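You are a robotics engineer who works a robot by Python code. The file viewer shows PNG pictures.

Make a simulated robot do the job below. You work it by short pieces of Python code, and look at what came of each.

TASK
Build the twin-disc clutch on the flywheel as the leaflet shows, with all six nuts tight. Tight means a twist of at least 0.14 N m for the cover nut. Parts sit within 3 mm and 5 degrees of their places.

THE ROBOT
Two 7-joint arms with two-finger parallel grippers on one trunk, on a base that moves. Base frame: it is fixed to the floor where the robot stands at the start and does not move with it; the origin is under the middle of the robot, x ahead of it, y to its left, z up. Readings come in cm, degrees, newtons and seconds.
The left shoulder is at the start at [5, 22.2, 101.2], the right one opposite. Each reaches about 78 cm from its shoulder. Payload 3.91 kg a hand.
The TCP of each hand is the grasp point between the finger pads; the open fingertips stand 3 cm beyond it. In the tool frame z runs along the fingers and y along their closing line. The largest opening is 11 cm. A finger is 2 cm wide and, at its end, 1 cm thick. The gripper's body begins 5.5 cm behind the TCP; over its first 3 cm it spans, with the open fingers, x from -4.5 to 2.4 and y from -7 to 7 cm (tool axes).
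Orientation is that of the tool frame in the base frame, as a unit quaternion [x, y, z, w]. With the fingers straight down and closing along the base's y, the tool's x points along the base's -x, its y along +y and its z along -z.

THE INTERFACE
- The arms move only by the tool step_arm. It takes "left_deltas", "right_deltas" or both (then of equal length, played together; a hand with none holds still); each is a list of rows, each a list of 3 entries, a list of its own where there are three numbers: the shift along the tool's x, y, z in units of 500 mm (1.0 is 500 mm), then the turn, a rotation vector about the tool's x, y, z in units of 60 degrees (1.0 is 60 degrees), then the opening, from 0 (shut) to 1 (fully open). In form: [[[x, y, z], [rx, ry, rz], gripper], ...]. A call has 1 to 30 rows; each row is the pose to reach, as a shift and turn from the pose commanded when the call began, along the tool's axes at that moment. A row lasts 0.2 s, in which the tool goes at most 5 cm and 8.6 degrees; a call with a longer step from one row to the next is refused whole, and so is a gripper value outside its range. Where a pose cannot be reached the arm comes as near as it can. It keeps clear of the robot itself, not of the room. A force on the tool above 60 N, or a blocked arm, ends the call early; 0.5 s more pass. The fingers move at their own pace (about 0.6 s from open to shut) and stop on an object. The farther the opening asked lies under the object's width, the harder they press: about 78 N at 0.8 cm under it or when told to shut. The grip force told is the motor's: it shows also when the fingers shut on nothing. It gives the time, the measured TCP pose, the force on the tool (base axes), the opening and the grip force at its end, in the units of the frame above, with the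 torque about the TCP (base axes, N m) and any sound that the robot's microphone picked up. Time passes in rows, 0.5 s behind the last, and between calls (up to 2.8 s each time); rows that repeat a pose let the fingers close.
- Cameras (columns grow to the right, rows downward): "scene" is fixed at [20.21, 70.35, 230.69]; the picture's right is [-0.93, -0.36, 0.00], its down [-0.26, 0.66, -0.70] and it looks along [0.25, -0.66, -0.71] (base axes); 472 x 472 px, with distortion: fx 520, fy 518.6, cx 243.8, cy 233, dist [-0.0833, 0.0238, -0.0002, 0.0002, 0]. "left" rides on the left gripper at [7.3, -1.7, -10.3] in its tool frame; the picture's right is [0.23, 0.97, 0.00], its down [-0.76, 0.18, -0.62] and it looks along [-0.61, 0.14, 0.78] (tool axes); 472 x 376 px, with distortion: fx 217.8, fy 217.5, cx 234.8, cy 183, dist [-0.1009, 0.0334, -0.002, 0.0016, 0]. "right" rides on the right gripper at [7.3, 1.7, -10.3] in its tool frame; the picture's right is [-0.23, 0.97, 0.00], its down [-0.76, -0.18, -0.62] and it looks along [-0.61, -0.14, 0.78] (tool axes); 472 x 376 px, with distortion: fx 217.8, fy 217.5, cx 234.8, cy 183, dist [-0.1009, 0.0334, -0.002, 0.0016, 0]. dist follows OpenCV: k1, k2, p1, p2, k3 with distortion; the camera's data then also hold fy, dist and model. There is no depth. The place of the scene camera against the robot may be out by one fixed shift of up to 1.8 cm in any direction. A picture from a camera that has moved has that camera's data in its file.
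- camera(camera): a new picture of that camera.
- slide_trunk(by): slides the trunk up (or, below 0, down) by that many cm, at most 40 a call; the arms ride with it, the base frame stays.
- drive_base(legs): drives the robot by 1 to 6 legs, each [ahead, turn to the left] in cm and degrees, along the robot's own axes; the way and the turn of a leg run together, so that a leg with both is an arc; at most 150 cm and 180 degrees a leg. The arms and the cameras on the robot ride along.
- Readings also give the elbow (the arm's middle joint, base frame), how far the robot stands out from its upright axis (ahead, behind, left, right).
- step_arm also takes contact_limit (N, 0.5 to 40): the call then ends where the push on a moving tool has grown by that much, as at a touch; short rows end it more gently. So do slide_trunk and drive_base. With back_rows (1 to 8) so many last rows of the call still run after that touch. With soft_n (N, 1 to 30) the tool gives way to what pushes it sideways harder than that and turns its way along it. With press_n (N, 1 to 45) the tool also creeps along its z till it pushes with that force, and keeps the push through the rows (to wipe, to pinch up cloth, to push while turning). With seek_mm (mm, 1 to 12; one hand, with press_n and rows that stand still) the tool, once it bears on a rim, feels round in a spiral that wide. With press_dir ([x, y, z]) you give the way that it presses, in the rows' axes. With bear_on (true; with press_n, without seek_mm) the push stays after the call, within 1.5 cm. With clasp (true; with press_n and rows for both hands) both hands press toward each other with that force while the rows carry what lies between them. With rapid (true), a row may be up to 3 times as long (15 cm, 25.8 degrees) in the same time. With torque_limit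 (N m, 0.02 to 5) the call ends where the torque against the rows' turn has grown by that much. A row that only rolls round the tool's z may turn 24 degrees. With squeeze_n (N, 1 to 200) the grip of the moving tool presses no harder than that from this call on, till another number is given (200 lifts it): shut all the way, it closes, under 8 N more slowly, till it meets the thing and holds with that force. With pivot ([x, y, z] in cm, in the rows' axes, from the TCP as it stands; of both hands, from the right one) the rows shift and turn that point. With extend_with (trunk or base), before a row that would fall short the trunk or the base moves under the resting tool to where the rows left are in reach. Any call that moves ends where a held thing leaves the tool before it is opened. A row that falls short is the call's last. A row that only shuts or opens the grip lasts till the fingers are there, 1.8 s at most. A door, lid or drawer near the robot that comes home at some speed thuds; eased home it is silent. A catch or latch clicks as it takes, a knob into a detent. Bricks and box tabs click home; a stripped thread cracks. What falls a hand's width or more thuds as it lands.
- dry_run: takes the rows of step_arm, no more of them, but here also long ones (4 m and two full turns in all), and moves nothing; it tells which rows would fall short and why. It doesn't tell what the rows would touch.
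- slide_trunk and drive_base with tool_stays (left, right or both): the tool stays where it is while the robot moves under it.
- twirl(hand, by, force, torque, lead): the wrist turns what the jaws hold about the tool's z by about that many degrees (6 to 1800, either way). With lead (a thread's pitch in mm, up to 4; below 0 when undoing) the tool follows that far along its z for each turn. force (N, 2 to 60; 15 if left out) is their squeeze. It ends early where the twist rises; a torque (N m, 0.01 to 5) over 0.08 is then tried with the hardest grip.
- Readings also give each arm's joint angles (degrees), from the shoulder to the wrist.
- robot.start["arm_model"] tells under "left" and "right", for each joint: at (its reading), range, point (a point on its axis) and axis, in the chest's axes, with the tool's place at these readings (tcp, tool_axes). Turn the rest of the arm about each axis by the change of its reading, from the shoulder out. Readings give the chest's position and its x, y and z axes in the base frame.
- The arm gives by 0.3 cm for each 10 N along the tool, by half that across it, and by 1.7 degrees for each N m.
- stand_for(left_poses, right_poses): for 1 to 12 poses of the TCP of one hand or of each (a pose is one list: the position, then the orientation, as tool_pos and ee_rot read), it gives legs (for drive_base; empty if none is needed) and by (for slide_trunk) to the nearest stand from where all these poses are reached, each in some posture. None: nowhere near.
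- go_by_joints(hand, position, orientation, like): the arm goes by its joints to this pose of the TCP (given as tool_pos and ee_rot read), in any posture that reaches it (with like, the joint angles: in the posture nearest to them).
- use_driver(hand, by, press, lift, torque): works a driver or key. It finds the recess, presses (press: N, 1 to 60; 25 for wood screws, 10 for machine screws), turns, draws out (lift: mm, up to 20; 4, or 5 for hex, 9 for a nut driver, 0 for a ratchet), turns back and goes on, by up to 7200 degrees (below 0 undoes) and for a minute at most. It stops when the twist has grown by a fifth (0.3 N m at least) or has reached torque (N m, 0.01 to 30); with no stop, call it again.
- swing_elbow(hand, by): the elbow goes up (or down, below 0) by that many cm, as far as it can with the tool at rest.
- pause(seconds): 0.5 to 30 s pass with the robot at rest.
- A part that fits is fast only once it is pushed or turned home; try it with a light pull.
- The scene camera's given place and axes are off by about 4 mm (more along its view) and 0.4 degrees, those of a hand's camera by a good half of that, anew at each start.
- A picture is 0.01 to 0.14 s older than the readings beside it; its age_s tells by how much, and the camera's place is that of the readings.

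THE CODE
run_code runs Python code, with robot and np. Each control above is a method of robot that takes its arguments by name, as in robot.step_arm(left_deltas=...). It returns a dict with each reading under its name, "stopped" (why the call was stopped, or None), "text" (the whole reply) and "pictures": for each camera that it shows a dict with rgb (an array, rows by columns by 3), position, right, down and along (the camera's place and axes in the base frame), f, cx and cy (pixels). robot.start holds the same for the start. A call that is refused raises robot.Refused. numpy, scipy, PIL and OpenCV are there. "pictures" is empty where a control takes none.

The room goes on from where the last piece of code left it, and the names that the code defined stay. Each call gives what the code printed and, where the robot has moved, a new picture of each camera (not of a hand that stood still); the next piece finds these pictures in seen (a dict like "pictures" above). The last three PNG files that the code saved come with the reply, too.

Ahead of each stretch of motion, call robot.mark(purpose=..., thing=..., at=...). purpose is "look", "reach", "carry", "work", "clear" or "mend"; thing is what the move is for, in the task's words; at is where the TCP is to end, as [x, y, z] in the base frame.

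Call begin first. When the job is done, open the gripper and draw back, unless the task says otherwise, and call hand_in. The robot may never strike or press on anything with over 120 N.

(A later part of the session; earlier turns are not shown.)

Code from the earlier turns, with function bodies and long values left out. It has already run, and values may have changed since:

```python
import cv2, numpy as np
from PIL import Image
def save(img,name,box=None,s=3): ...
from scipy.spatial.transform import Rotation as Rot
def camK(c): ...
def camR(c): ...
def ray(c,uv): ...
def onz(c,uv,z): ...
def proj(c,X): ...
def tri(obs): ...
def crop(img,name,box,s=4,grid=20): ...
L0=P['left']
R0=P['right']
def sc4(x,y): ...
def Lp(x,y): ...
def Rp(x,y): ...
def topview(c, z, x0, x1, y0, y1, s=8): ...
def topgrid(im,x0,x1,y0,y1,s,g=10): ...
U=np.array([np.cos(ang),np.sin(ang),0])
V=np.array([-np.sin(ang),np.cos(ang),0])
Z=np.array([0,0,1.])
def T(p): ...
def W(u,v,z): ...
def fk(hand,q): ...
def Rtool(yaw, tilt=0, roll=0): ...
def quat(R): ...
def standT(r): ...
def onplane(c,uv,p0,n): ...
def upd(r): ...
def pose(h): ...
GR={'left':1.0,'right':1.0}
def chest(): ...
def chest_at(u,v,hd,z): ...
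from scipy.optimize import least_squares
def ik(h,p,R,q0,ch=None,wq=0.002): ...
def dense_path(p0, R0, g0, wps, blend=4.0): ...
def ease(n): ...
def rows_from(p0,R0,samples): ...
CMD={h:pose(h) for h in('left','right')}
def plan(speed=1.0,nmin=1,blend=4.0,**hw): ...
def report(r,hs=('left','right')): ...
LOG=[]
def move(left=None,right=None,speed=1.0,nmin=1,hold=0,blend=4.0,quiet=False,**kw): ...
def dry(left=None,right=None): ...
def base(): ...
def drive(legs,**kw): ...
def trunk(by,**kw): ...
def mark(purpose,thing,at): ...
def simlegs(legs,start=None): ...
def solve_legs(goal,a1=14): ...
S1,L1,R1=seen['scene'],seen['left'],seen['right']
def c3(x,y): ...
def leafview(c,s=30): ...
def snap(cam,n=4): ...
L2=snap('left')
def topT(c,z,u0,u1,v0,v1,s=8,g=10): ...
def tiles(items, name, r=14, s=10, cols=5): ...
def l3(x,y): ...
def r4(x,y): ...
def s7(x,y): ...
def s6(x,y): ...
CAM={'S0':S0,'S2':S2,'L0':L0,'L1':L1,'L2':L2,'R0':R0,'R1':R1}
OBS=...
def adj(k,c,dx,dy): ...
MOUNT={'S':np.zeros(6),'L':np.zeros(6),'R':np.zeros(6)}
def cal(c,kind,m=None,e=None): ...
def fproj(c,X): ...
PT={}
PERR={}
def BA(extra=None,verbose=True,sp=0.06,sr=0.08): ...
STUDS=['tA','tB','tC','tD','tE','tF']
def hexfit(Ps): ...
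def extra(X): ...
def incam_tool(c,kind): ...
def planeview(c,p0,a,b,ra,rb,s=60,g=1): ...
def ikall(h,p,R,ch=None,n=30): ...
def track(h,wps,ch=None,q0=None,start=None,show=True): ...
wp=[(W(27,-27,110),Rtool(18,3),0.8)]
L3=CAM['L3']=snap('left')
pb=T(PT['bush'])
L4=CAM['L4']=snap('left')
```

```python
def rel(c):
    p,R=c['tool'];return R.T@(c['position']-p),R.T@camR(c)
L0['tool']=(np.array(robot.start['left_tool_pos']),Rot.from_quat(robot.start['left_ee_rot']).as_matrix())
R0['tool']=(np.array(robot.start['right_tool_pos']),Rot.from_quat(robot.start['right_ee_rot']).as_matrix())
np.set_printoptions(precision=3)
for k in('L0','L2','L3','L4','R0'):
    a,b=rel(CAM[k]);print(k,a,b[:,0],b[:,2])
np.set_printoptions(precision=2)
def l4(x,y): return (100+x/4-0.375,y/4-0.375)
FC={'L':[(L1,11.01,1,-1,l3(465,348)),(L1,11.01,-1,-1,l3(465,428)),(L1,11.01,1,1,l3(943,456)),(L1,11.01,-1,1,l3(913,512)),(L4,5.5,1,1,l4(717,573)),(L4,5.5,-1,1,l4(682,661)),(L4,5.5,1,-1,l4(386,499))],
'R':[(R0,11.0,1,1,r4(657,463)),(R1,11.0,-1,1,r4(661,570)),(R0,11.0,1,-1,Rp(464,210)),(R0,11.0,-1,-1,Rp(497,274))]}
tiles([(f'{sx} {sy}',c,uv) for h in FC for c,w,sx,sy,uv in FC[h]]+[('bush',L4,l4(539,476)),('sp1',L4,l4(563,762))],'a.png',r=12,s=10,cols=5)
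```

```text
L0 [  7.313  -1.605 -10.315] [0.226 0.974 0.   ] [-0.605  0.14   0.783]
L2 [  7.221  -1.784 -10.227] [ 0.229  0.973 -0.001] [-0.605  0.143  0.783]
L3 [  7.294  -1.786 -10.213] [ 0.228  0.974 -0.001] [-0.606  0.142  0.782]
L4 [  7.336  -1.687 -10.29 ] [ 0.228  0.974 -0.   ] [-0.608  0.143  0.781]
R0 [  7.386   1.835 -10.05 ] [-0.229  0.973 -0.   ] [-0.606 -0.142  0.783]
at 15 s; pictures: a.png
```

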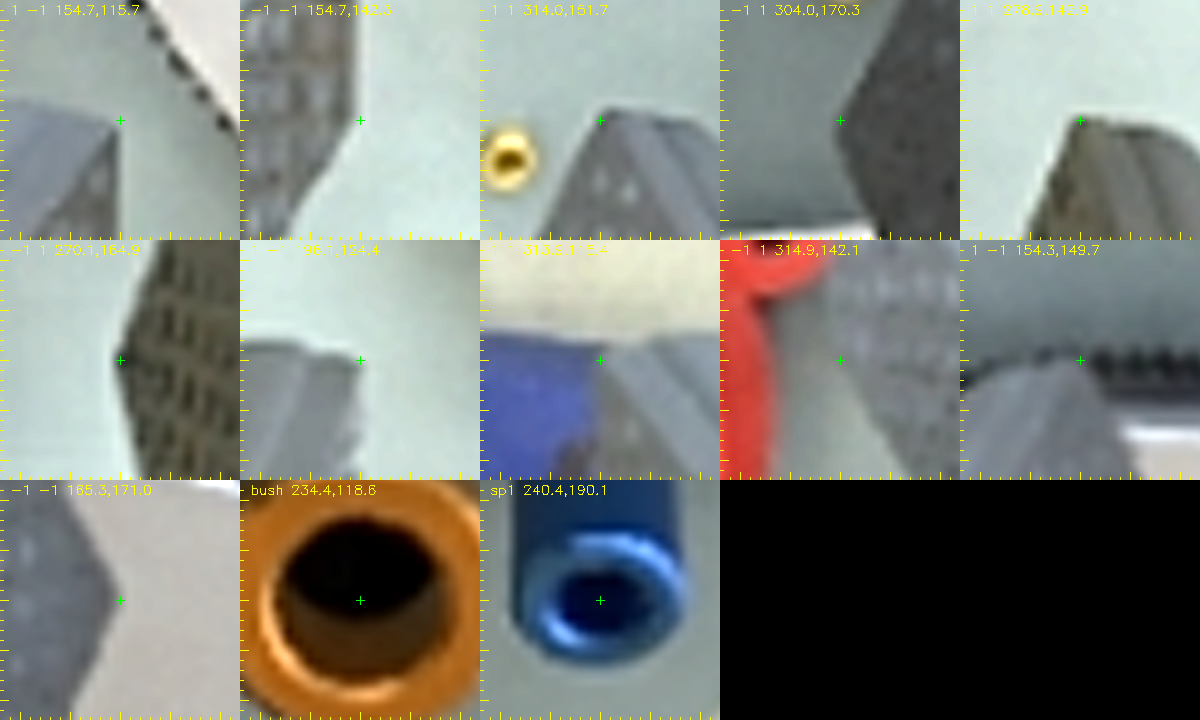

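```python
def nomcam(kind):
    s=1 if kind=='L' else -1
    r=np.array([0.228*s,0.9737,0]);a=np.array([-0.6062,0.142*s,0.7825]);r/=np.linalg.norm(r);a-=r*(a@r);a/=np.linalg.norm(a)
    d=dict(L0);d.update(position=np.array([7.3,-1.7*s,-10.3]),right=r,along=a,down=np.cross(a,r));return d
NOM={k:nomcam(k) for k in'LR'}
FC={'L':[(11.01,1,-1,(154.5,115.9)),(11.01,-1,-1,(154.2,142.0)),(11.01,1,1,(314.2,150.9)),(11.01,-1,1,(303.6,171.0)),(5.5,1,1,(278.5,142.6)),(5.5,-1,1,(269.6,164.9)),(5.5,1,-1,(196.3,124.3))],
'R':[(11.0,1,1,(313.6,114.4)),(11.0,-1,1,(314.5,141.5)),(11.0,1,-1,(154.5,149.7)),(11.0,-1,-1,(165.3,171.0))]}
FG=np.array([0.95,3.0,0.0])
def BA(extra=extra,verbose=True,sp=0.05,sr=0.06):
    names=[k for k in OBS if len(OBS[k])>1];cams=sorted(set(c for k in names for c in OBS[k] if c[0]!='S'))
    X0=np.array([PT[k] if k in PT else tri([(CAM[c],uv) for c,uv in OBS[k].items()])[0] for k in names])
    x0=np.r_[MOUNT['S'],MOUNT['L'],MOUNT['R'],FG,np.zeros(6*len(cams)),X0.ravel()]
    by={}
    for i,k in enumerate(names):
        for c,uv in OBS[k].items(): by.setdefault(c,[]).append((i,uv))
    by={c:([i for i,_ in l],np.array([uv for _,uv in l])) for c,l in by.items()}
    n0=21+6*len(cams)
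    def un(x): return {'S':x[:6],'L':x[6:12],'R':x[12:18]},x[18:21],x[21:n0].reshape(-1,6),x[n0:].reshape(-1,3)
    def fres(M,G):
        return [((fproj(cal(NOM[k],k,M[k]),np.array([[sx*G[0],sy*(w/2+G[2]),G[1]] for w,sx,sy,_ in FC[k]]))-np.array([x[3] for x in FC[k]]))/0.6).ravel() for k in'LR']
    def f(x):
        M,G,E,X=un(x);r=[]
        for c,(ii,uv) in by.items():
            cc=cal(CAM[c],c[0],M[c[0]],E[cams.index(c)] if c[0]!='S' else None)
            r.append(((fproj(cc,X[ii])-uv)/0.4).ravel())
        r.append(M['S']/[1.1,1.1,1.2,.3,.3,.3])
        for k in 'LR': r.append(M[k]/[.18,.18,.25,.2,.2,.2])
        r.append((E/[sp,sp,sp,sr,sr,sr]).ravel())
        r+=fres(M,G);r.append((G-[0.97,3.0,0])/[0.1,0.1,0.05])
        if extra: r.append(extra(dict(zip(names,X))))
        return np.concatenate(r)
    s=least_squares(f,x0,loss='soft_l1',f_scale=2)
    M,G,E,X=un(s.x);MOUNT.update(M);PT.update(zip(names,X));PERR.update(zip(cams,E));FG[:]=G
    C=np.linalg.inv(s.jac.T@s.jac);sd=np.sqrt(np.diag(C))
    print('mount',M,G,'\nsd',sd[:21]);print('cost %.1f'%s.cost,len(s.fun)-len(x0),'finger rms',[round(float(0.6*np.std(x)),2) for x in fres(M,G)])
    if verbose:
        for i,k in enumerate(names):
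            if verbose is not True and k not in verbose: continue
            print(k,T(X[i]),sd[n0+3*i:][:3],{c:tuple(np.round(fproj(cal(CAM[c],c[0],None,PERR.get(c)),X[i])[0]-uv,1).tolist()) for c,uv in OBS[k].items()})
OBS['bush']['L4']=(234.3,118.6);OBS['sp1']['L4']=(240.5,190.0)
BA(verbose=['bush','sp1','n1','bore','tA','ptop']);print({k:v for k,v in PERR.items()})
def C(name): return cal(CAM[name],name[0],None,PERR.get(name))
def circ(c,r,n=48,ax=None):
    t=np.linspace(0,2*np.pi,n+1);a,b=(U,V) if ax is None else ax
    return np.array(c)+r*(np.outer(np.cos(t),a)+np.outer(np.sin(t),b))
def over(c,curves,box=None,s=8,name=None,gain=1.0,margin=10,dots=True):
    uvs=[fproj(c,cv) for cv in curves]
    if box is None:
        a=np.vstack(uvs);box=(max(int(a[:,0].min())-margin,0),max(int(a[:,1].min())-margin,0),min(int(a[:,0].max())+margin,c['rgb'].shape[1]),min(int(a[:,1].max())+margin,c['rgb'].shape[0]))
    x0,y0,x1,y1=box
    im=cv2.resize(np.clip(c['rgb'][y0:y1,x0:x1]*float(gain),0,255).astype(np.uint8),None,fx=s,fy=s,interpolation=cv2.INTER_CUBIC)
    cols=[(0,255,0),(255,0,255),(0,255,255),(255,255,0),(255,80,80)]
    for i,uv in enumerate(uvs):
        for p in (uv-[x0,y0]+0.5)*s:
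            if np.all(np.abs(p)<1e4): cv2.circle(im,(int(p[0]),int(p[1])),1,cols[i%5],-1)
    g=10
    for x in range((x0//g+1)*g,x1,g):
        X=int((x-x0+0.5)*s); cv2.line(im,(X,0),(X,8),(255,255,0),1); cv2.putText(im,str(x),(X-12,20),0,0.35,(255,255,0),1)
    for y in range((y0//g+1)*g,y1,g):
        Y=int((y-y0+0.5)*s); cv2.line(im,(0,Y),(8,Y),(255,255,0),1); cv2.putText(im,str(y),(10,Y+4),0,0.35,(255,255,0),1)
    if name: Image.fromarray(im).save(name)
    return im
b=PT['bush'];s1=PT['sp1']
over(C('L4'),[circ(b,1.4),circ(b,0.8),circ(b-1.5*Z,1.4),circ(s1,0.8),circ(s1,0.45),circ(s1-3.9*Z,0.8)],name='a.png',s=9,gain=1.5);
```

```text
mount {'S': array([-0.44,  0.11,  0.45, -0.12, -0.04, -0.05]), 'L': array([-0.07,  0.18,  0.  ,  0.09,  0.1 ,  0.03]), 'R': array([ 0.15,  0.15, -0.13, -0.35, -0.09,  0.11])} [0.96 3.02 0.08] 
sd [0.45 0.55 0.39 0.16 0.14 0.1  0.03 0.06 0.1  0.11 0.09 0.07 0.04 0.07 0.1  0.13 0.09 0.08 0.02 0.09 0.03]
cost 24.6 113 finger rms [0.34, 0.36]
n1 [ 26.88 -43.09  82.3 ] [0.12 0.09 0.17] {'S2': (-0.3, 0.0), 'L0': (-0.0, 0.1), 'L1': (-0.1, -0.2)}
bore [ 18.57 -64.99  86.78] [0.09 0.07 0.17] {'S0': (-0.3, -0.0), 'L1': (-0.2, -0.1), 'R0': (0.1, -0.2), 'R1': (0.3, -0.0)}
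tA [ 18.64 -52.37  92.57] [0.09 0.07 0.14] {'S0': (-0.2, 0.1), 'L1': (-0.4, 0.1)}
sp1 [13.49 -4.93 85.84] [0.08 0.07 0.13] {'S2': (0.2, -0.3), 'L0': (0.1, 0.1), 'L3': (0.0, 0.0), 'L4': (0.0, 0.0)}
bush [ 9.15 -9.86 83.54] [0.08 0.07 0.15] {'S2': (0.2, -0.1), 'L0': (-0.1, -0.1), 'L3': (0.0, 0.2), 'L4': (0.1, -0.0)}
ptop [ 24.66 -14.96  93.31] [0.11 0.1  0.2 ] {'S2': (-0.1, -0.0), 'L3': (0.0, -0.0)}
{'L0': array([-0.01, -0.  , -0.02,  0.  , -0.05,  0.  ]), 'L1': array([-0.  , -0.03,  0.03,  0.02,  0.04,  0.02]), 'L2': array([ 0.  , -0.02, -0.01,  0.02,  0.01, -0.02]), 'R0': array([-0.02,  0.  , -0.01, -0.01, -0.05, -0.02]), 'R1': array([ 0.02,  0.02, -0.03, -0.02,  0.03,  0.03]), 'L3': array([ 0.  ,  0.03,  0.02, -0.03, -0.  ,  0.  ]), 'L4': array([ 0.02, -0.  , -0.  ,  0.  ,  0.01,  0.  ])}
at 15 s; pictures: a.png
```

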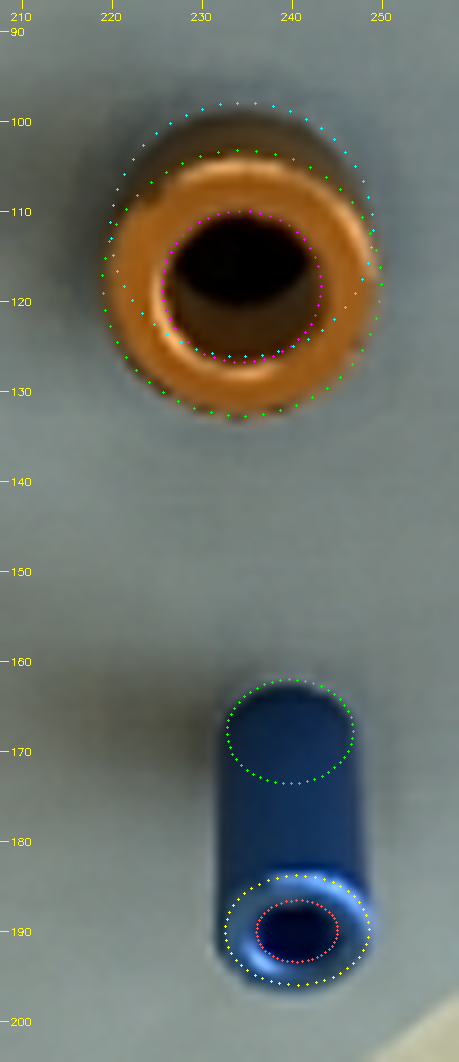

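```python
def camtool(c,kind):
    # tool pose implied by the camera's reported pose
    n=NOM[kind];R=camR(c)@camR(n).T;return np.array(c['position'])-R@n['position'],R
def grip(h,g,n=1,**kw):
    r=upd(robot.step_arm(**{h+'_deltas':[[[0,0,0],[0,0,0],float(g)]]*n},**kw));GR[h]=g;LOG.append(r['text']);report(r,[h]);return r
print(T(camtool(L4,'L')[0]),T(CMD['left'][0]))
pg=PT['bush'].copy();pg[2]=85.75
mark('reach','pilot bush',pg)
r=move(left=[(pg,None,0.38)],speed=0.6)
r=grip('left',0,squeeze_n=30)
L5=snap('left');print(T(camtool(L5,'L')[0]),T(CMD['left'][0]))
crop(L5['rgb'],'a.png',(160,80,320,220),6,10)
```

```text
[  8.95 -10.    92.09] [ 9.   -9.94 92.  ]
t=16.9 stopped=None
 left: T[ 9.05 -9.91 85.8 ] F[-0.2, -1.2, -0.3] Tq[0.0, -0.05, 0.01] w4.22 gf0.4 q[94.3, 135.0, -117.2, 133.7, -109.3, 74.9, -126.8] elb[-17.19  -0.61 112.76] err[-0.11 -0.02  0.05] [-0.11 -0.01  0.06]
 left joints allow a turn about the tool's z of: [50.0, -300.0]
 chest [-19.45 -47.61 115.34]
t=18.0 stopped=None
 left: T[ 9.02 -9.92 85.75] F[0.5, -0.1, -0.3] Tq[0.01, -0.02, -0.01] w2.59 gf27.3 q[94.2, 135.1, -117.2, 133.6, -109.3, 74.8, -126.9] elb[-16.99  -0.53 112.77] err[-0.15 -0.02  0.  ] [-0.11 -0.01  0.17]
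 left_mean force: [-0.19, -0.29, 0.11]
 right_mean force: [0.23, -0.12, 0.08]
 left joints allow a turn about the tool's z of: [50.0, -300.0]
 chest [-19.45 -47.61 115.34]
[ 8.99 -9.76 85.76] [ 9.15 -9.86 85.75]
at 18 s; pictures: scene, left, a.png
```

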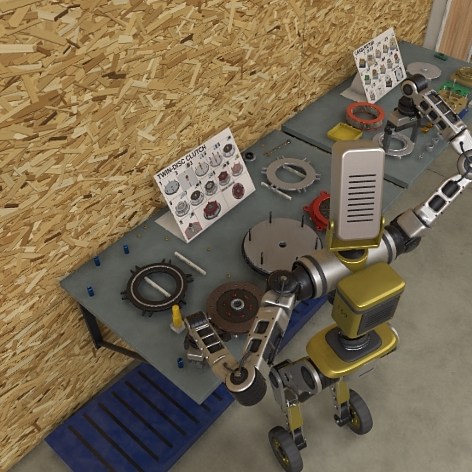

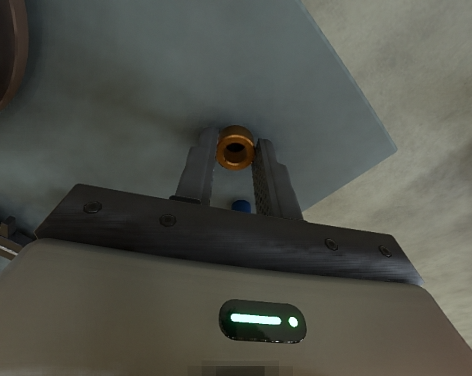

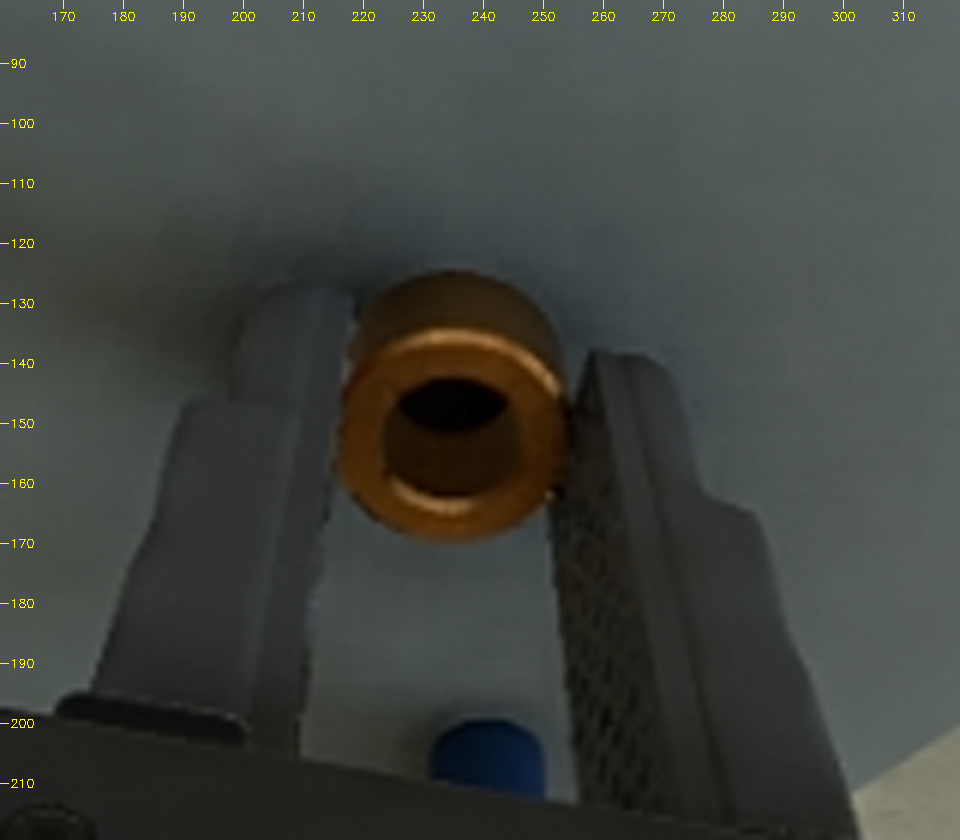

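```python
def sync(h,g=0.5,c=None):
    p,R=pose(h)
    if c is not None:
        p2,R2=camtool(c,h[0].upper());p=(p+p2)/2;R=Rot.from_matrix([R,R2]).mean().as_matrix()
    p0,R0_=CMD[h]
    CMD[h]=(p0+g*(p-p0),Rot.from_rotvec(g*Rot.from_matrix(R@R0_.T).as_rotvec()).as_matrix()@R0_)
def tcam(c,kind):
    d=cal(NOM[kind],kind);d['rgb']=c['rgb'];return d
EX=np.eye(3)
sync('left',0.6,L5)
t5=tcam(L5,'L')
ct=onplane(t5,(234.9,152.0),np.array([0,0,2.25]),EX[2]);print(ct)
over(t5,[circ(ct,1.4,ax=EX[:2]),circ(ct,0.8,ax=EX[:2]),circ(ct+[0,0,1.55],1.4,ax=EX[:2]),circ(ct+[0,0,1.55],0.75,ax=EX[:2])],name='a.png',s=10,gain=1.8)
bo=PT['bore']
pt=np.r_[bo[:2],94.0]
mark('carry','pilot bush',np.r_[bo[:2],89.9])
wp=[(W(10,-12,97),None,None),(W(20,-32,101),Rtool(10),None),(W(19,-60,100),Rtool(-20),None),(pt,Rtool(-25),None)]
d=dry(left=wp)
if 'every row' in d['text']:
    r=move(left=wp)
    L6=CAM['L6']=snap('left');sync('left',0.6,L6)
    over(C('L6'),[circ(bo,1.4)]+[circ(PT[k],0.4,16) for k in STUDS],box=(0,0,472,250),name='b.png',s=3)
```

```text
[-0.05 -0.01  2.25]
18 rows; every row is in reach
t=22.2 stopped=None
 left: T[ 18.75 -65.15  94.04] F[-0.8, -0.6, 0.0] Tq[0.01, 0.0, -0.01] w2.58 gf26.6 q[88.4, 9.8, -91.8, 89.0, -91.4, 88.0, -104.7] elb[ 21.71 -36.57 114.45] err[ 0.12 -0.21  0.04] [ 0.15  0.06 -0.1 ]
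 left joints allow a turn about the tool's z of: [60.0, -280.0]
 chest [-19.46 -47.6  115.06]
at 22 s; pictures: scene, left, a.png, b.png
```

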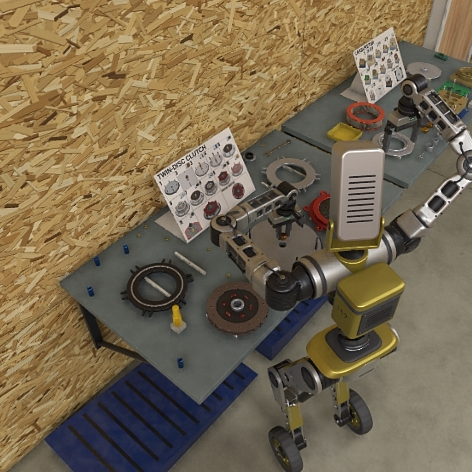

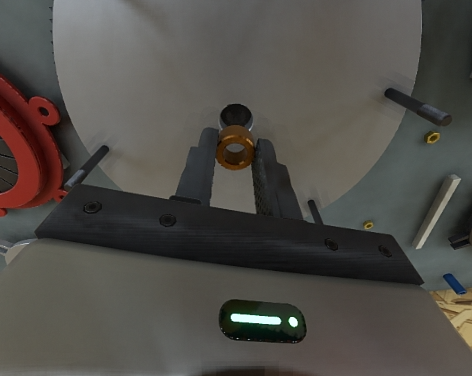

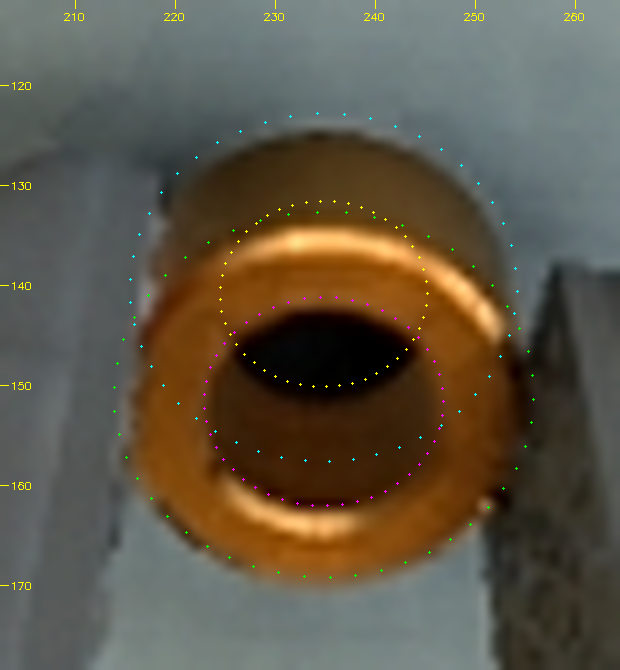

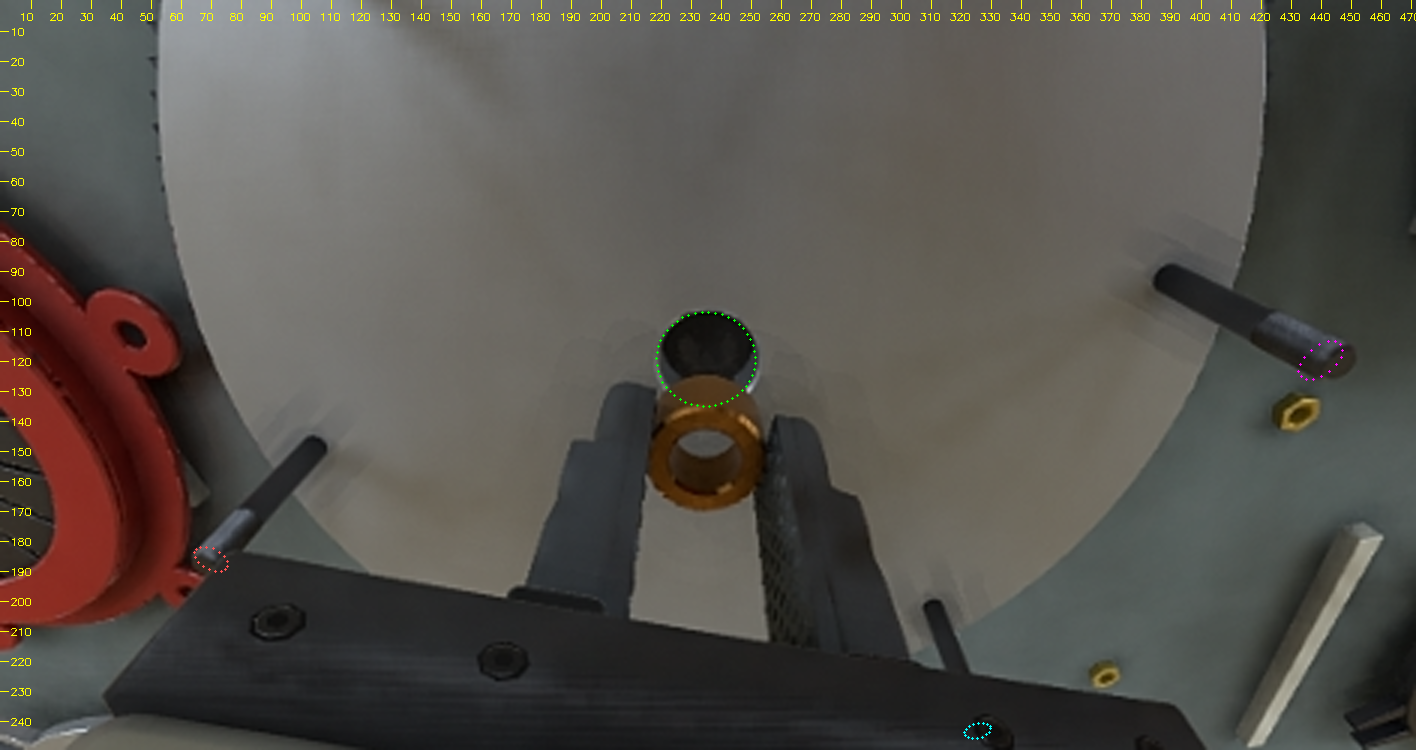

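```python
OBS['n1']['L6']=l3(1297,411);OBS['n2']['L6']=l3(1105,676);OBS['tA']['L6']=l3(1331,361);OBS['tD']['L6']=l3(204,562);OBS['e1']['L6']=l3(131,336);OBS['bore']['L6']=(235.7,118.7)
tiles([(k,L6,OBS[k]['L6']) for k in('n1','n2','tA','tD','e1')],'a.png',r=14,s=10)
BA(verbose=['bore','tA','tD','n1','n2','e1'],sp=0.08)
bo=PT['bore']
over(C('L6'),[circ(bo,1.45),circ(bo-1.6*Z,1.32)],name='b.png',s=14,gain=1.6);
```

```text
mount {'S': array([-0.41, -0.06,  0.43, -0.17, -0.04, -0.07]), 'L': array([-0.07,  0.18,  0.01,  0.11,  0.12,  0.04]), 'R': array([ 0.14,  0.15, -0.12, -0.33, -0.07,  0.1 ])} [0.96 3.02 0.08] 
sd [0.46 0.54 0.42 0.16 0.14 0.1  0.03 0.06 0.1  0.11 0.09 0.06 0.04 0.07 0.1  0.13 0.09 0.09 0.02 0.09 0.03]
cost 29.6 125 finger rms [0.34, 0.36]
n1 [ 26.77 -43.07  82.38] [0.11 0.08 0.15] {'S2': (-0.2, 0.1), 'L0': (-0.0, -0.0), 'L1': (0.0, -0.4), 'L6': (-0.0, 0.2)}
n2 [ 41.45 -48.1   82.38] [0.13 0.08 0.15] {'S2': (-0.3, -0.0), 'L0': (-0.4, 0.0), 'L1': (0.2, -0.1), 'L3': (-0.1, 0.1), 'L6': (-0.0, -0.3)}
bore [ 18.5  -64.95  86.78] [0.08 0.06 0.16] {'S0': (-0.2, 0.1), 'L1': (-0.1, -0.3), 'R0': (0.1, -0.4), 'R1': (-0.0, -0.2), 'L6': (-0.5, 0.6)}
tA [ 18.58 -52.36  92.7 ] [0.09 0.06 0.13] {'S0': (-0.1, -0.0), 'L1': (-0.3, 0.1), 'L6': (0.1, -0.1)}
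tD [ 18.43 -77.55  92.7 ] [0.08 0.08 0.13] {'S0': (0.1, 0.6), 'L1': (0.0, 0.1), 'L6': (0.4, -0.1)}
e1 [ 14.48 -84.27  83.5 ] [0.09 0.11 0.17] {'L1': (0.3, 0.3), 'R0': (-0.2, -0.2), 'R1': (0.1, 0.3), 'S0': (-0.1, -0.2), 'L6': (-0.1, -0.3)}
at 22 s; pictures: a.png, b.png
```

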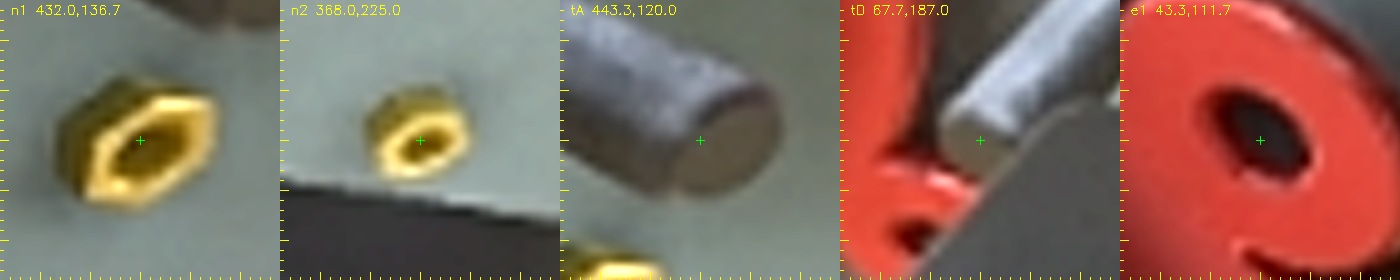

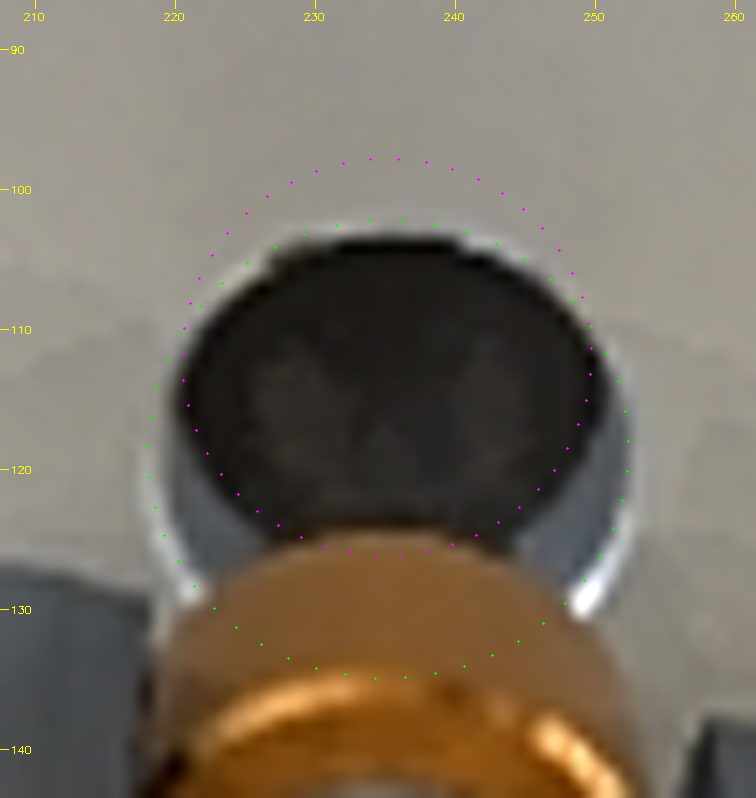

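```python
adj('tA','L6',2.3,0.5);adj('n1','L6',1.1,1.0);adj('n2','L6',0.3,0.5);adj('e1','L6',-0.4,-0.5);OBS['bore']['L6']=(235.3,119.5)
BA(verbose=['bore','tA','tD','n1','n2','e1'],sp=0.08)
def toolfrom(name):
    # best estimate of the true tool pose when picture `name` was taken
    k=name[0];c=C(name);n=cal(NOM[k],k);R=camR(c)@camR(n).T;return c['position']-R@n['position'],R
p6,R6=toolfrom('L6');print(T(p6),T(CMD['left'][0]),T(pose('left')[0]))
CMD['left']=(p6,CMD['left'][1])
bo=PT['bore'];off=CMD['left'][1]@np.array([-0.08,0,0])
tgt=np.r_[(bo-off)[:2],91.3]
r=move(left=[(tgt,None,None)],speed=0.5)
r=move(left=[(np.r_[tgt[:2],89.95],None,None)],nmin=5,contact_limit=5)
L7=snap('left');crop(L7['rgb'],'a.png',(170,90,310,210),7,10)
```

```text
mount {'S': array([-0.4 , -0.02,  0.42, -0.14, -0.04, -0.07]), 'L': array([-0.05,  0.17,  0.  ,  0.08,  0.06, -0.  ]), 'R': array([ 0.14,  0.14, -0.14, -0.36, -0.07,  0.1 ])} [0.96 3.02 0.08] 
sd [0.46 0.54 0.42 0.16 0.14 0.1  0.03 0.06 0.1  0.11 0.09 0.06 0.04 0.07 0.1  0.13 0.09 0.09 0.02 0.09 0.03]
cost 28.3 125 finger rms [0.34, 0.38]
n1 [ 26.82 -43.08  82.43] [0.11 0.08 0.15] {'S2': (-0.2, 0.0), 'L0': (-0.0, 0.1), 'L1': (0.1, -0.2), 'L6': (-0.1, -0.0)}
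n2 [ 41.46 -48.12  82.42] [0.13 0.08 0.15] {'S2': (-0.2, -0.1), 'L0': (-0.3, -0.0), 'L1': (0.2, -0.1), 'L3': (-0.1, 0.1), 'L6': (0.1, -0.2)}
bore [ 18.51 -64.95  86.88] [0.08 0.06 0.16] {'S0': (-0.2, 0.0), 'L1': (-0.1, -0.2), 'R0': (0.1, -0.3), 'R1': (0.1, -0.1), 'L6': (0.2, 0.2)}
tA [ 18.59 -52.36  92.74] [0.09 0.06 0.14] {'S0': (-0.1, 0.0), 'L1': (-0.2, 0.1), 'L6': (-0.2, -0.2)}
tD [ 18.43 -77.54  92.74] [0.09 0.08 0.14] {'S0': (0.1, 0.6), 'L1': (0.0, 0.1), 'L6': (0.0, 0.1)}
e1 [ 14.45 -84.26  83.56] [0.09 0.11 0.18] {'L1': (0.3, 0.2), 'R0': (-0.2, -0.2), 'R1': (0.1, 0.2), 'S0': (-0.1, -0.1), 'L6': (-0.1, -0.1)}
[ 18.76 -65.05  93.97] [ 18.66 -65.04  94.05] [ 18.75 -65.15  94.04]
t=22.9 stopped=None
 left: T[ 18.28 -64.92  91.31] F[0.5, 0.9, -1.3] Tq[0.0, 0.04, 0.02] w2.58 gf26.8 q[85.8, 9.8, -93.8, 89.4, -93.9, 85.5, -104.1] elb[ 21.79 -36.49 112.95] err[-0.15  0.06  0.01] [ 0.17 -0.01  0.08]
 left joints allow a turn about the tool's z of: [60.0, -280.0]
 chest [-19.46 -47.61 115.06]
t=24.4 stopped=None
 left: T[ 18.35 -64.89  90.07] F[1.5, -0.6, -0.2] Tq[-0.03, -0.07, 0.02] w2.58 gf26.3 q[84.7, 9.6, -94.8, 89.0, -95.1, 84.3, -104.1] elb[ 21.72 -36.52 112.41] err[-0.07  0.06  0.12] [ 0.02 -0.07  0.08]
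 left joints allow a turn about the tool's z of: [60.0, -290.0]
 chest [-19.46 -47.61 115.06]
at 24 s; pictures: scene, left, a.png
```

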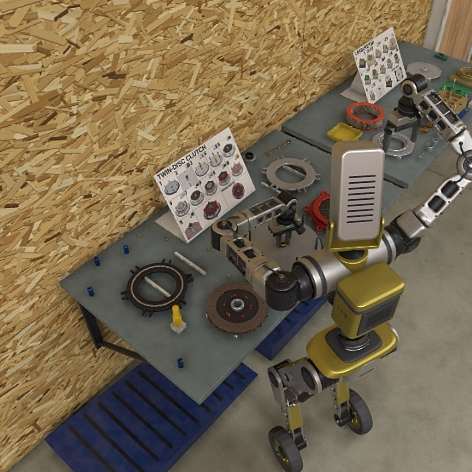

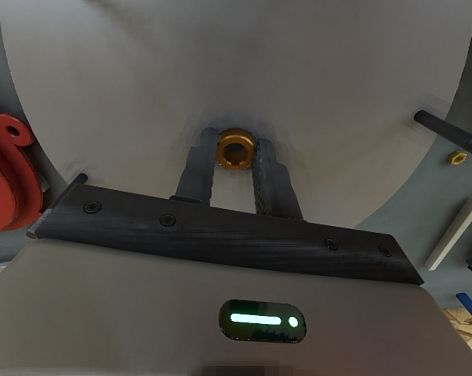

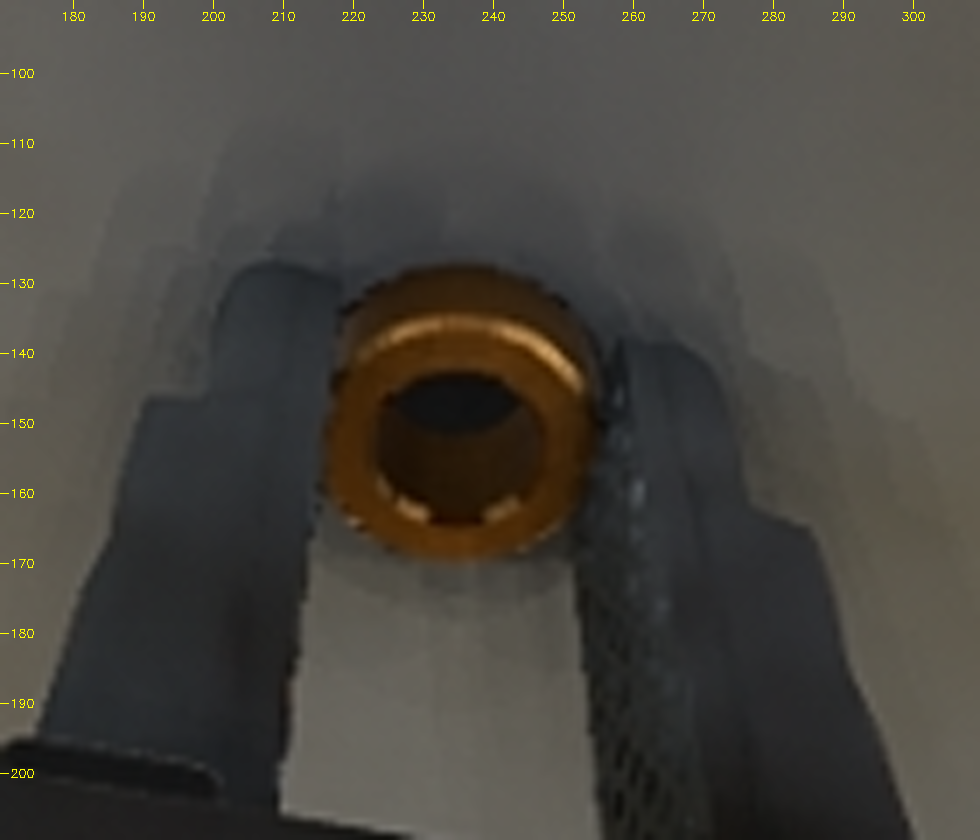

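```python
mark('clear','pilot bush',CMD['left'][0]+1.5*Z)
r=grip('left',0.34)
L8=snap('left');
t8=tcam(L8,'L');p,R=CMD['left'];b8=R.T@(bo-p);print(b8)
over(t8,[circ(b8,1.3,ax=EX[:2])],box=(170,90,310,210),s=7,name='a.png',gain=1.5);
```

```text
t=25.0 stopped=None
 left: T[ 18.28 -64.98  90.05] F[-0.2, 0.7, 0.0] Tq[0.03, 0.0, 0.01] w3.75 gf0.0 q[84.6, 9.5, -94.8, 89.1, -95.2, 84.3, -103.9] elb[ 21.72 -36.52 112.41] err[-0.17 -0.    0.1 ] [-0.19  0.01 -0.13]
 left_mean force: [0.75, -0.16, -0.13]
 right_mean force: [-0.35, -0.06, 0.01]
 left joints allow a turn about the tool's z of: [60.0, -290.0]
 chest [-19.48 -47.61 115.06]
[-0.08 -0.    3.07]
at 25 s; pictures: scene, left, a.png
```

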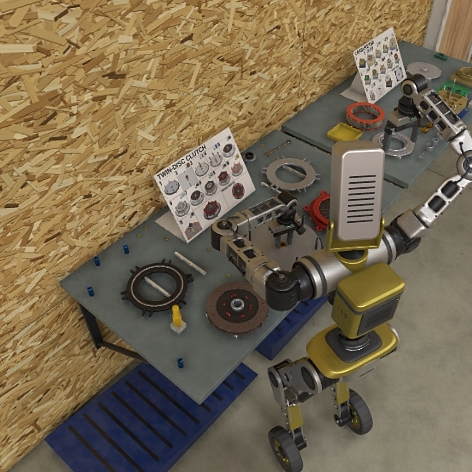

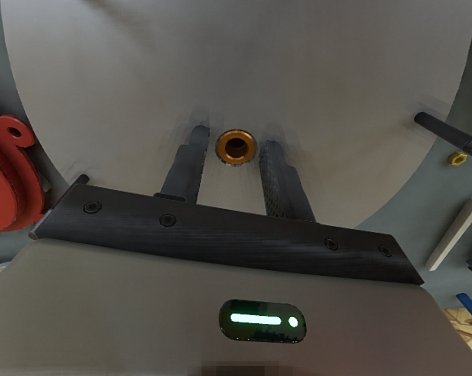

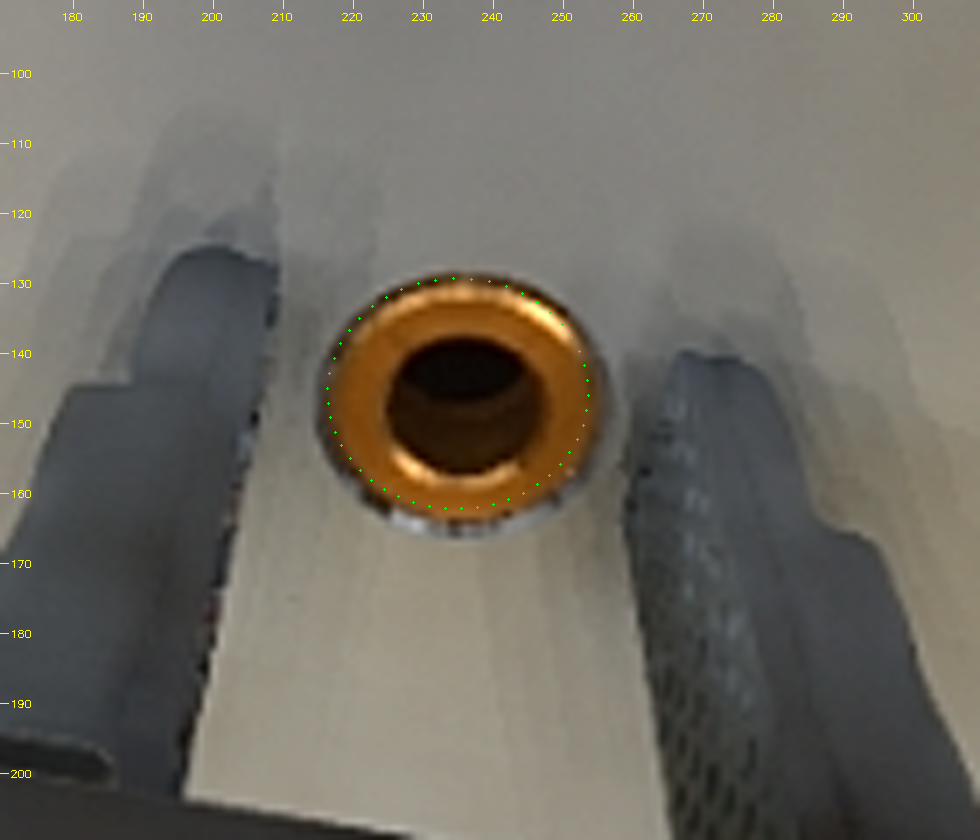

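```python
sync('left',0.5,L8)
CAM['L8']=L8;OBS['bore']['L8']=(236.4,147.2)
pt=PT['ptop']
mark('reach','alignment tool',np.r_[pt[:2],92.3])
wp=[(W(18.5,-63,99),None,None),(W(23,-40,103),Rtool(0),0.45),(np.r_[pt[:2],100.5],Rtool(20),0.5)]
d=dry(left=wp)
if 'every row' in d['text']:
    r=move(left=wp)
    L9=CAM['L9']=snap('left');sync('left',0.6,L9)
    crop(L9['rgb'],'a.png',(0,0,400,240),3)
    over(C('L9'),[circ(pt,1.1),circ(pt-4*Z,1.4),circ(pt-9*Z,1.4)],name='b.png',s=10,margin=25)
```

```text
15 rows; every row is in reach
t=28.6 stopped=None
 left: T[ 24.69 -14.86 100.66] F[0.0, -0.1, -0.4] Tq[0.03, 0.0, 0.04] w5.47 gf0.0 q[92.3, 100.9, -82.6, 115.8, -86.2, 98.7, -123.8] elb[  0.42   0.43 115.07] err[0.07 0.11 0.16] [ 0.   -0.11 -0.28]
 left joints allow a turn about the tool's z of: [40.0, -290.0]
 chest [-19.4  -47.59 114.87]
at 29 s; pictures: scene, left, a.png, b.png
```

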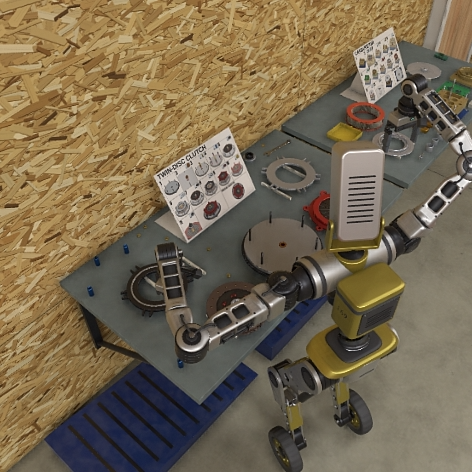

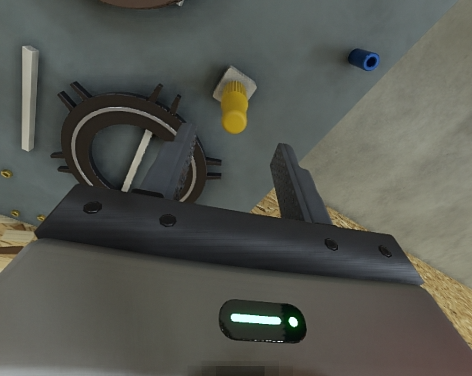

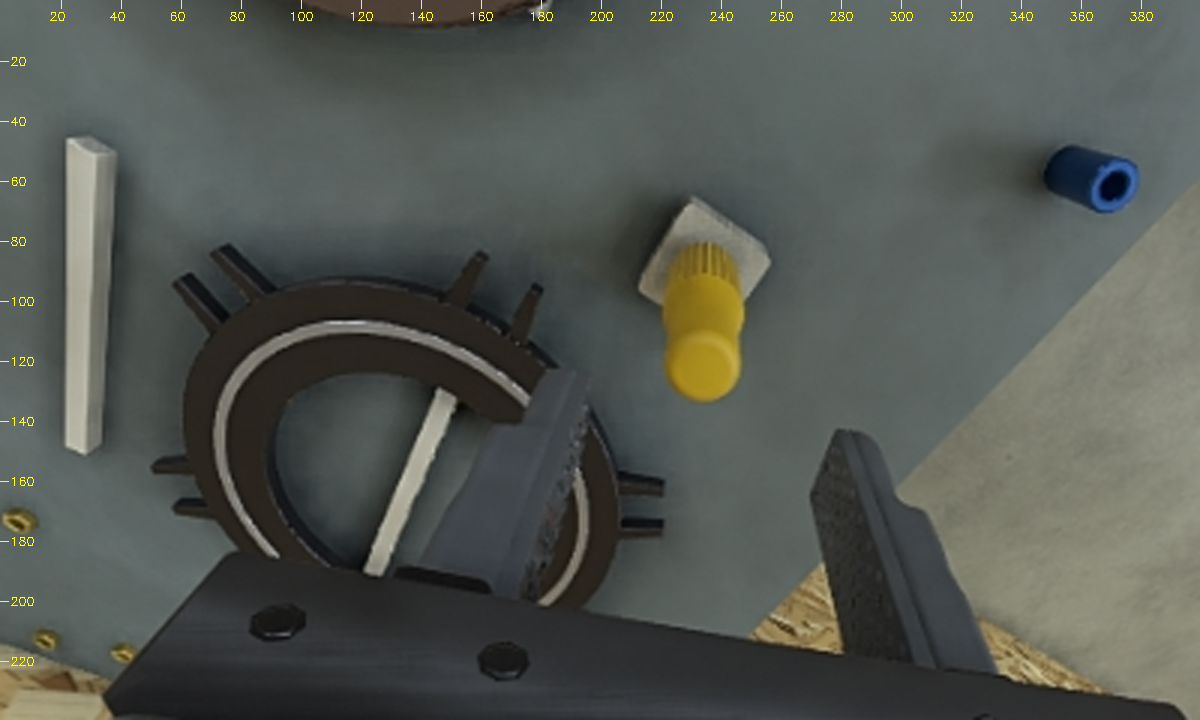

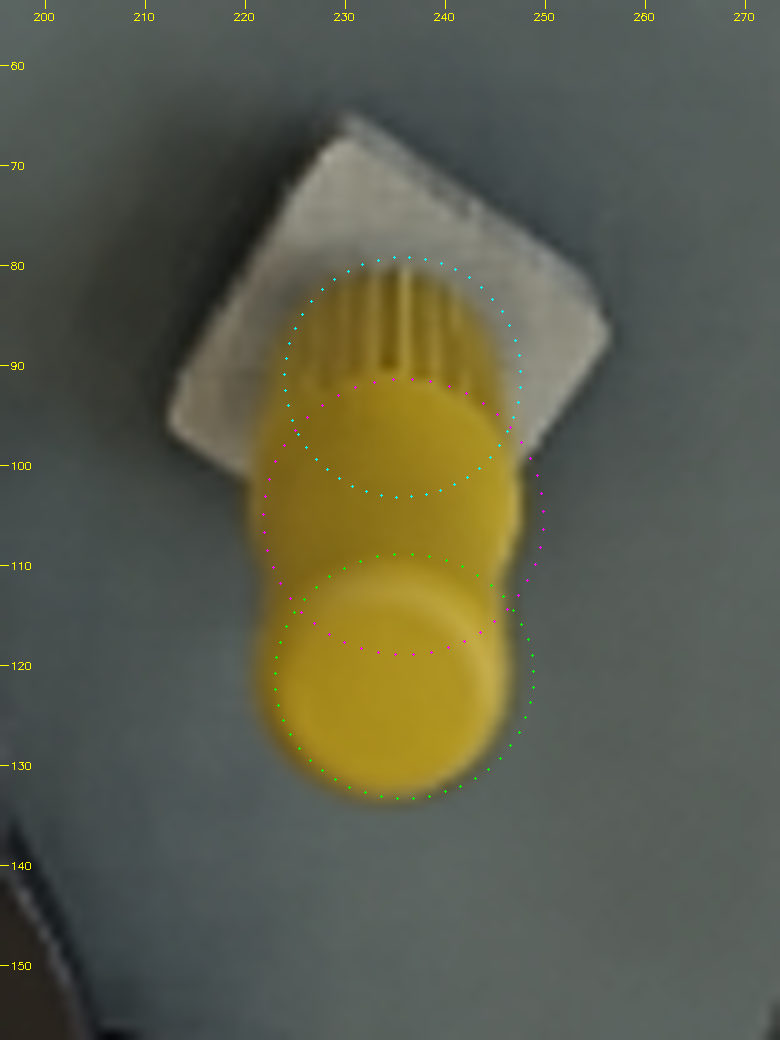

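```python
OBS['ptop']['L9']=(234.2,122.4);OBS['sp1']['L9']=l3(1113,185);OBS['n3']['L9']=l3(18,522)
OBS['n4']={'S2':s6(533,212),'L9':l3(122,655)};OBS['n5']={'S2':s6(572,159),'L9':l3(45,640)}
def extra(X):
    Ps=np.array([X[k] for k in STUDS]);c,a,m=hexfit(Ps)
    return np.r_[((Ps-m)/0.01).ravel(),(X['bore'][:2]-c[:2])/0.01,[(X[k][2]-X['n1'][2])/0.02 for k in('n2','n3','n4','n5')],[(X[k][2]-X['sp1'][2])/0.03 for k in('sp2','sp3','sp4','sp5')]]
BA(extra,verbose=['ptop','sp1','bore','n3','n4','n5'],sp=0.08)
p9,_=toolfrom('L9');print(T(p9),T(CMD['left'][0]))
CMD['left']=(p9,CMD['left'][1])
pt=PT['ptop']
r=move(left=[(np.r_[pt[:2],96],None,0.42),(np.r_[pt[:2],92.9],None,0.36)],speed=0.6)
r=grip('left',0,squeeze_n=40)
L10=snap('left');crop(L10['rgb'],'a.png',(160,80,320,220),6,10)
```

```text
mount {'S': array([-0.37, -0.24,  0.3 , -0.21, -0.06, -0.08]), 'L': array([-0.05,  0.18, -0.  ,  0.1 ,  0.04,  0.02]), 'R': array([ 0.14,  0.15, -0.14, -0.34, -0.07,  0.11])} [0.96 3.02 0.08] 
sd [0.42 0.51 0.36 0.15 0.13 0.09 0.03 0.06 0.1  0.1  0.08 0.06 0.04 0.07 0.1  0.13 0.09 0.09 0.02 0.09 0.03]
cost 31.2 138 finger rms [0.34, 0.38]
bore [ 18.49 -64.95  86.87] [0.08 0.06 0.15] {'S0': (-0.2, 0.1), 'L1': (-0.1, -0.2), 'R0': (0.1, -0.3), 'R1': (0.1, -0.1), 'L6': (0.2, 0.2), 'L8': (-0.0, 0.1)}
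sp1 [13.54 -4.97 85.79] [0.08 0.08 0.13] {'S2': (0.1, -0.3), 'L0': (0.1, 0.1), 'L3': (-0.0, -0.0), 'L4': (-0.1, -0.0), 'L9': (0.2, 0.1)}
n3 [ 57.93 -41.55  82.45] [0.16 0.12 0.15] {'S2': (-0.2, -0.1), 'L3': (-0.1, -0.1), 'L9': (0.1, -0.1)}
ptop [ 24.72 -15.    93.32] [0.1  0.07 0.19] {'S2': (-0.1, -0.1), 'L3': (-0.0, 0.1), 'L9': (0.0, -0.1)}
n4 [ 67.82 -35.66  82.45] [0.21 0.15 0.15] {'S2': (-0.0, -0.2), 'L9': (0.1, -0.1)}
n5 [ 69.37 -40.53  82.45] [0.22 0.17 0.15] {'S2': (-0.1, 0.4), 'L9': (-0.1, 0.1)}
[ 24.6  -14.97 100.63] [ 24.68 -14.96 100.58]
t=30.2 stopped=None
 left: T[ 24.51 -14.85  92.79] F[0.3, -0.3, -0.5] Tq[0.03, 0.0, 0.02] w4.5 gf0.0 q[84.1, 101.2, -91.1, 116.1, -92.0, 83.2, -123.8] elb[  0.37   0.23 115.15] err[-0.15  0.21 -0.11] [0.02 0.22 0.19]
 left joints allow a turn about the tool's z of: [40.0, -290.0]
 chest [-19.4  -47.59 114.87]
t=31.6 stopped=None
 left: T[ 24.5  -14.85  92.79] F[-0.4, -0.6, 0.8] Tq[-0.01, 0.01, -0.01] w2.04 gf37.9 q[84.1, 101.2, -91.1, 116.1, -91.9, 83.2, -123.8] elb[  0.37   0.23 115.15] err[-0.16  0.21 -0.11] [0.02 0.1  0.19]
 left_mean force: [0.12, 0.09, -0.3]
 right_mean force: [-0.11, 0.05, -0.09]
 left joints allow a turn about the tool's z of: [40.0, -290.0]
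 chest [-19.41 -47.58 114.87]
at 32 s; pictures: scene, left, a.png
```

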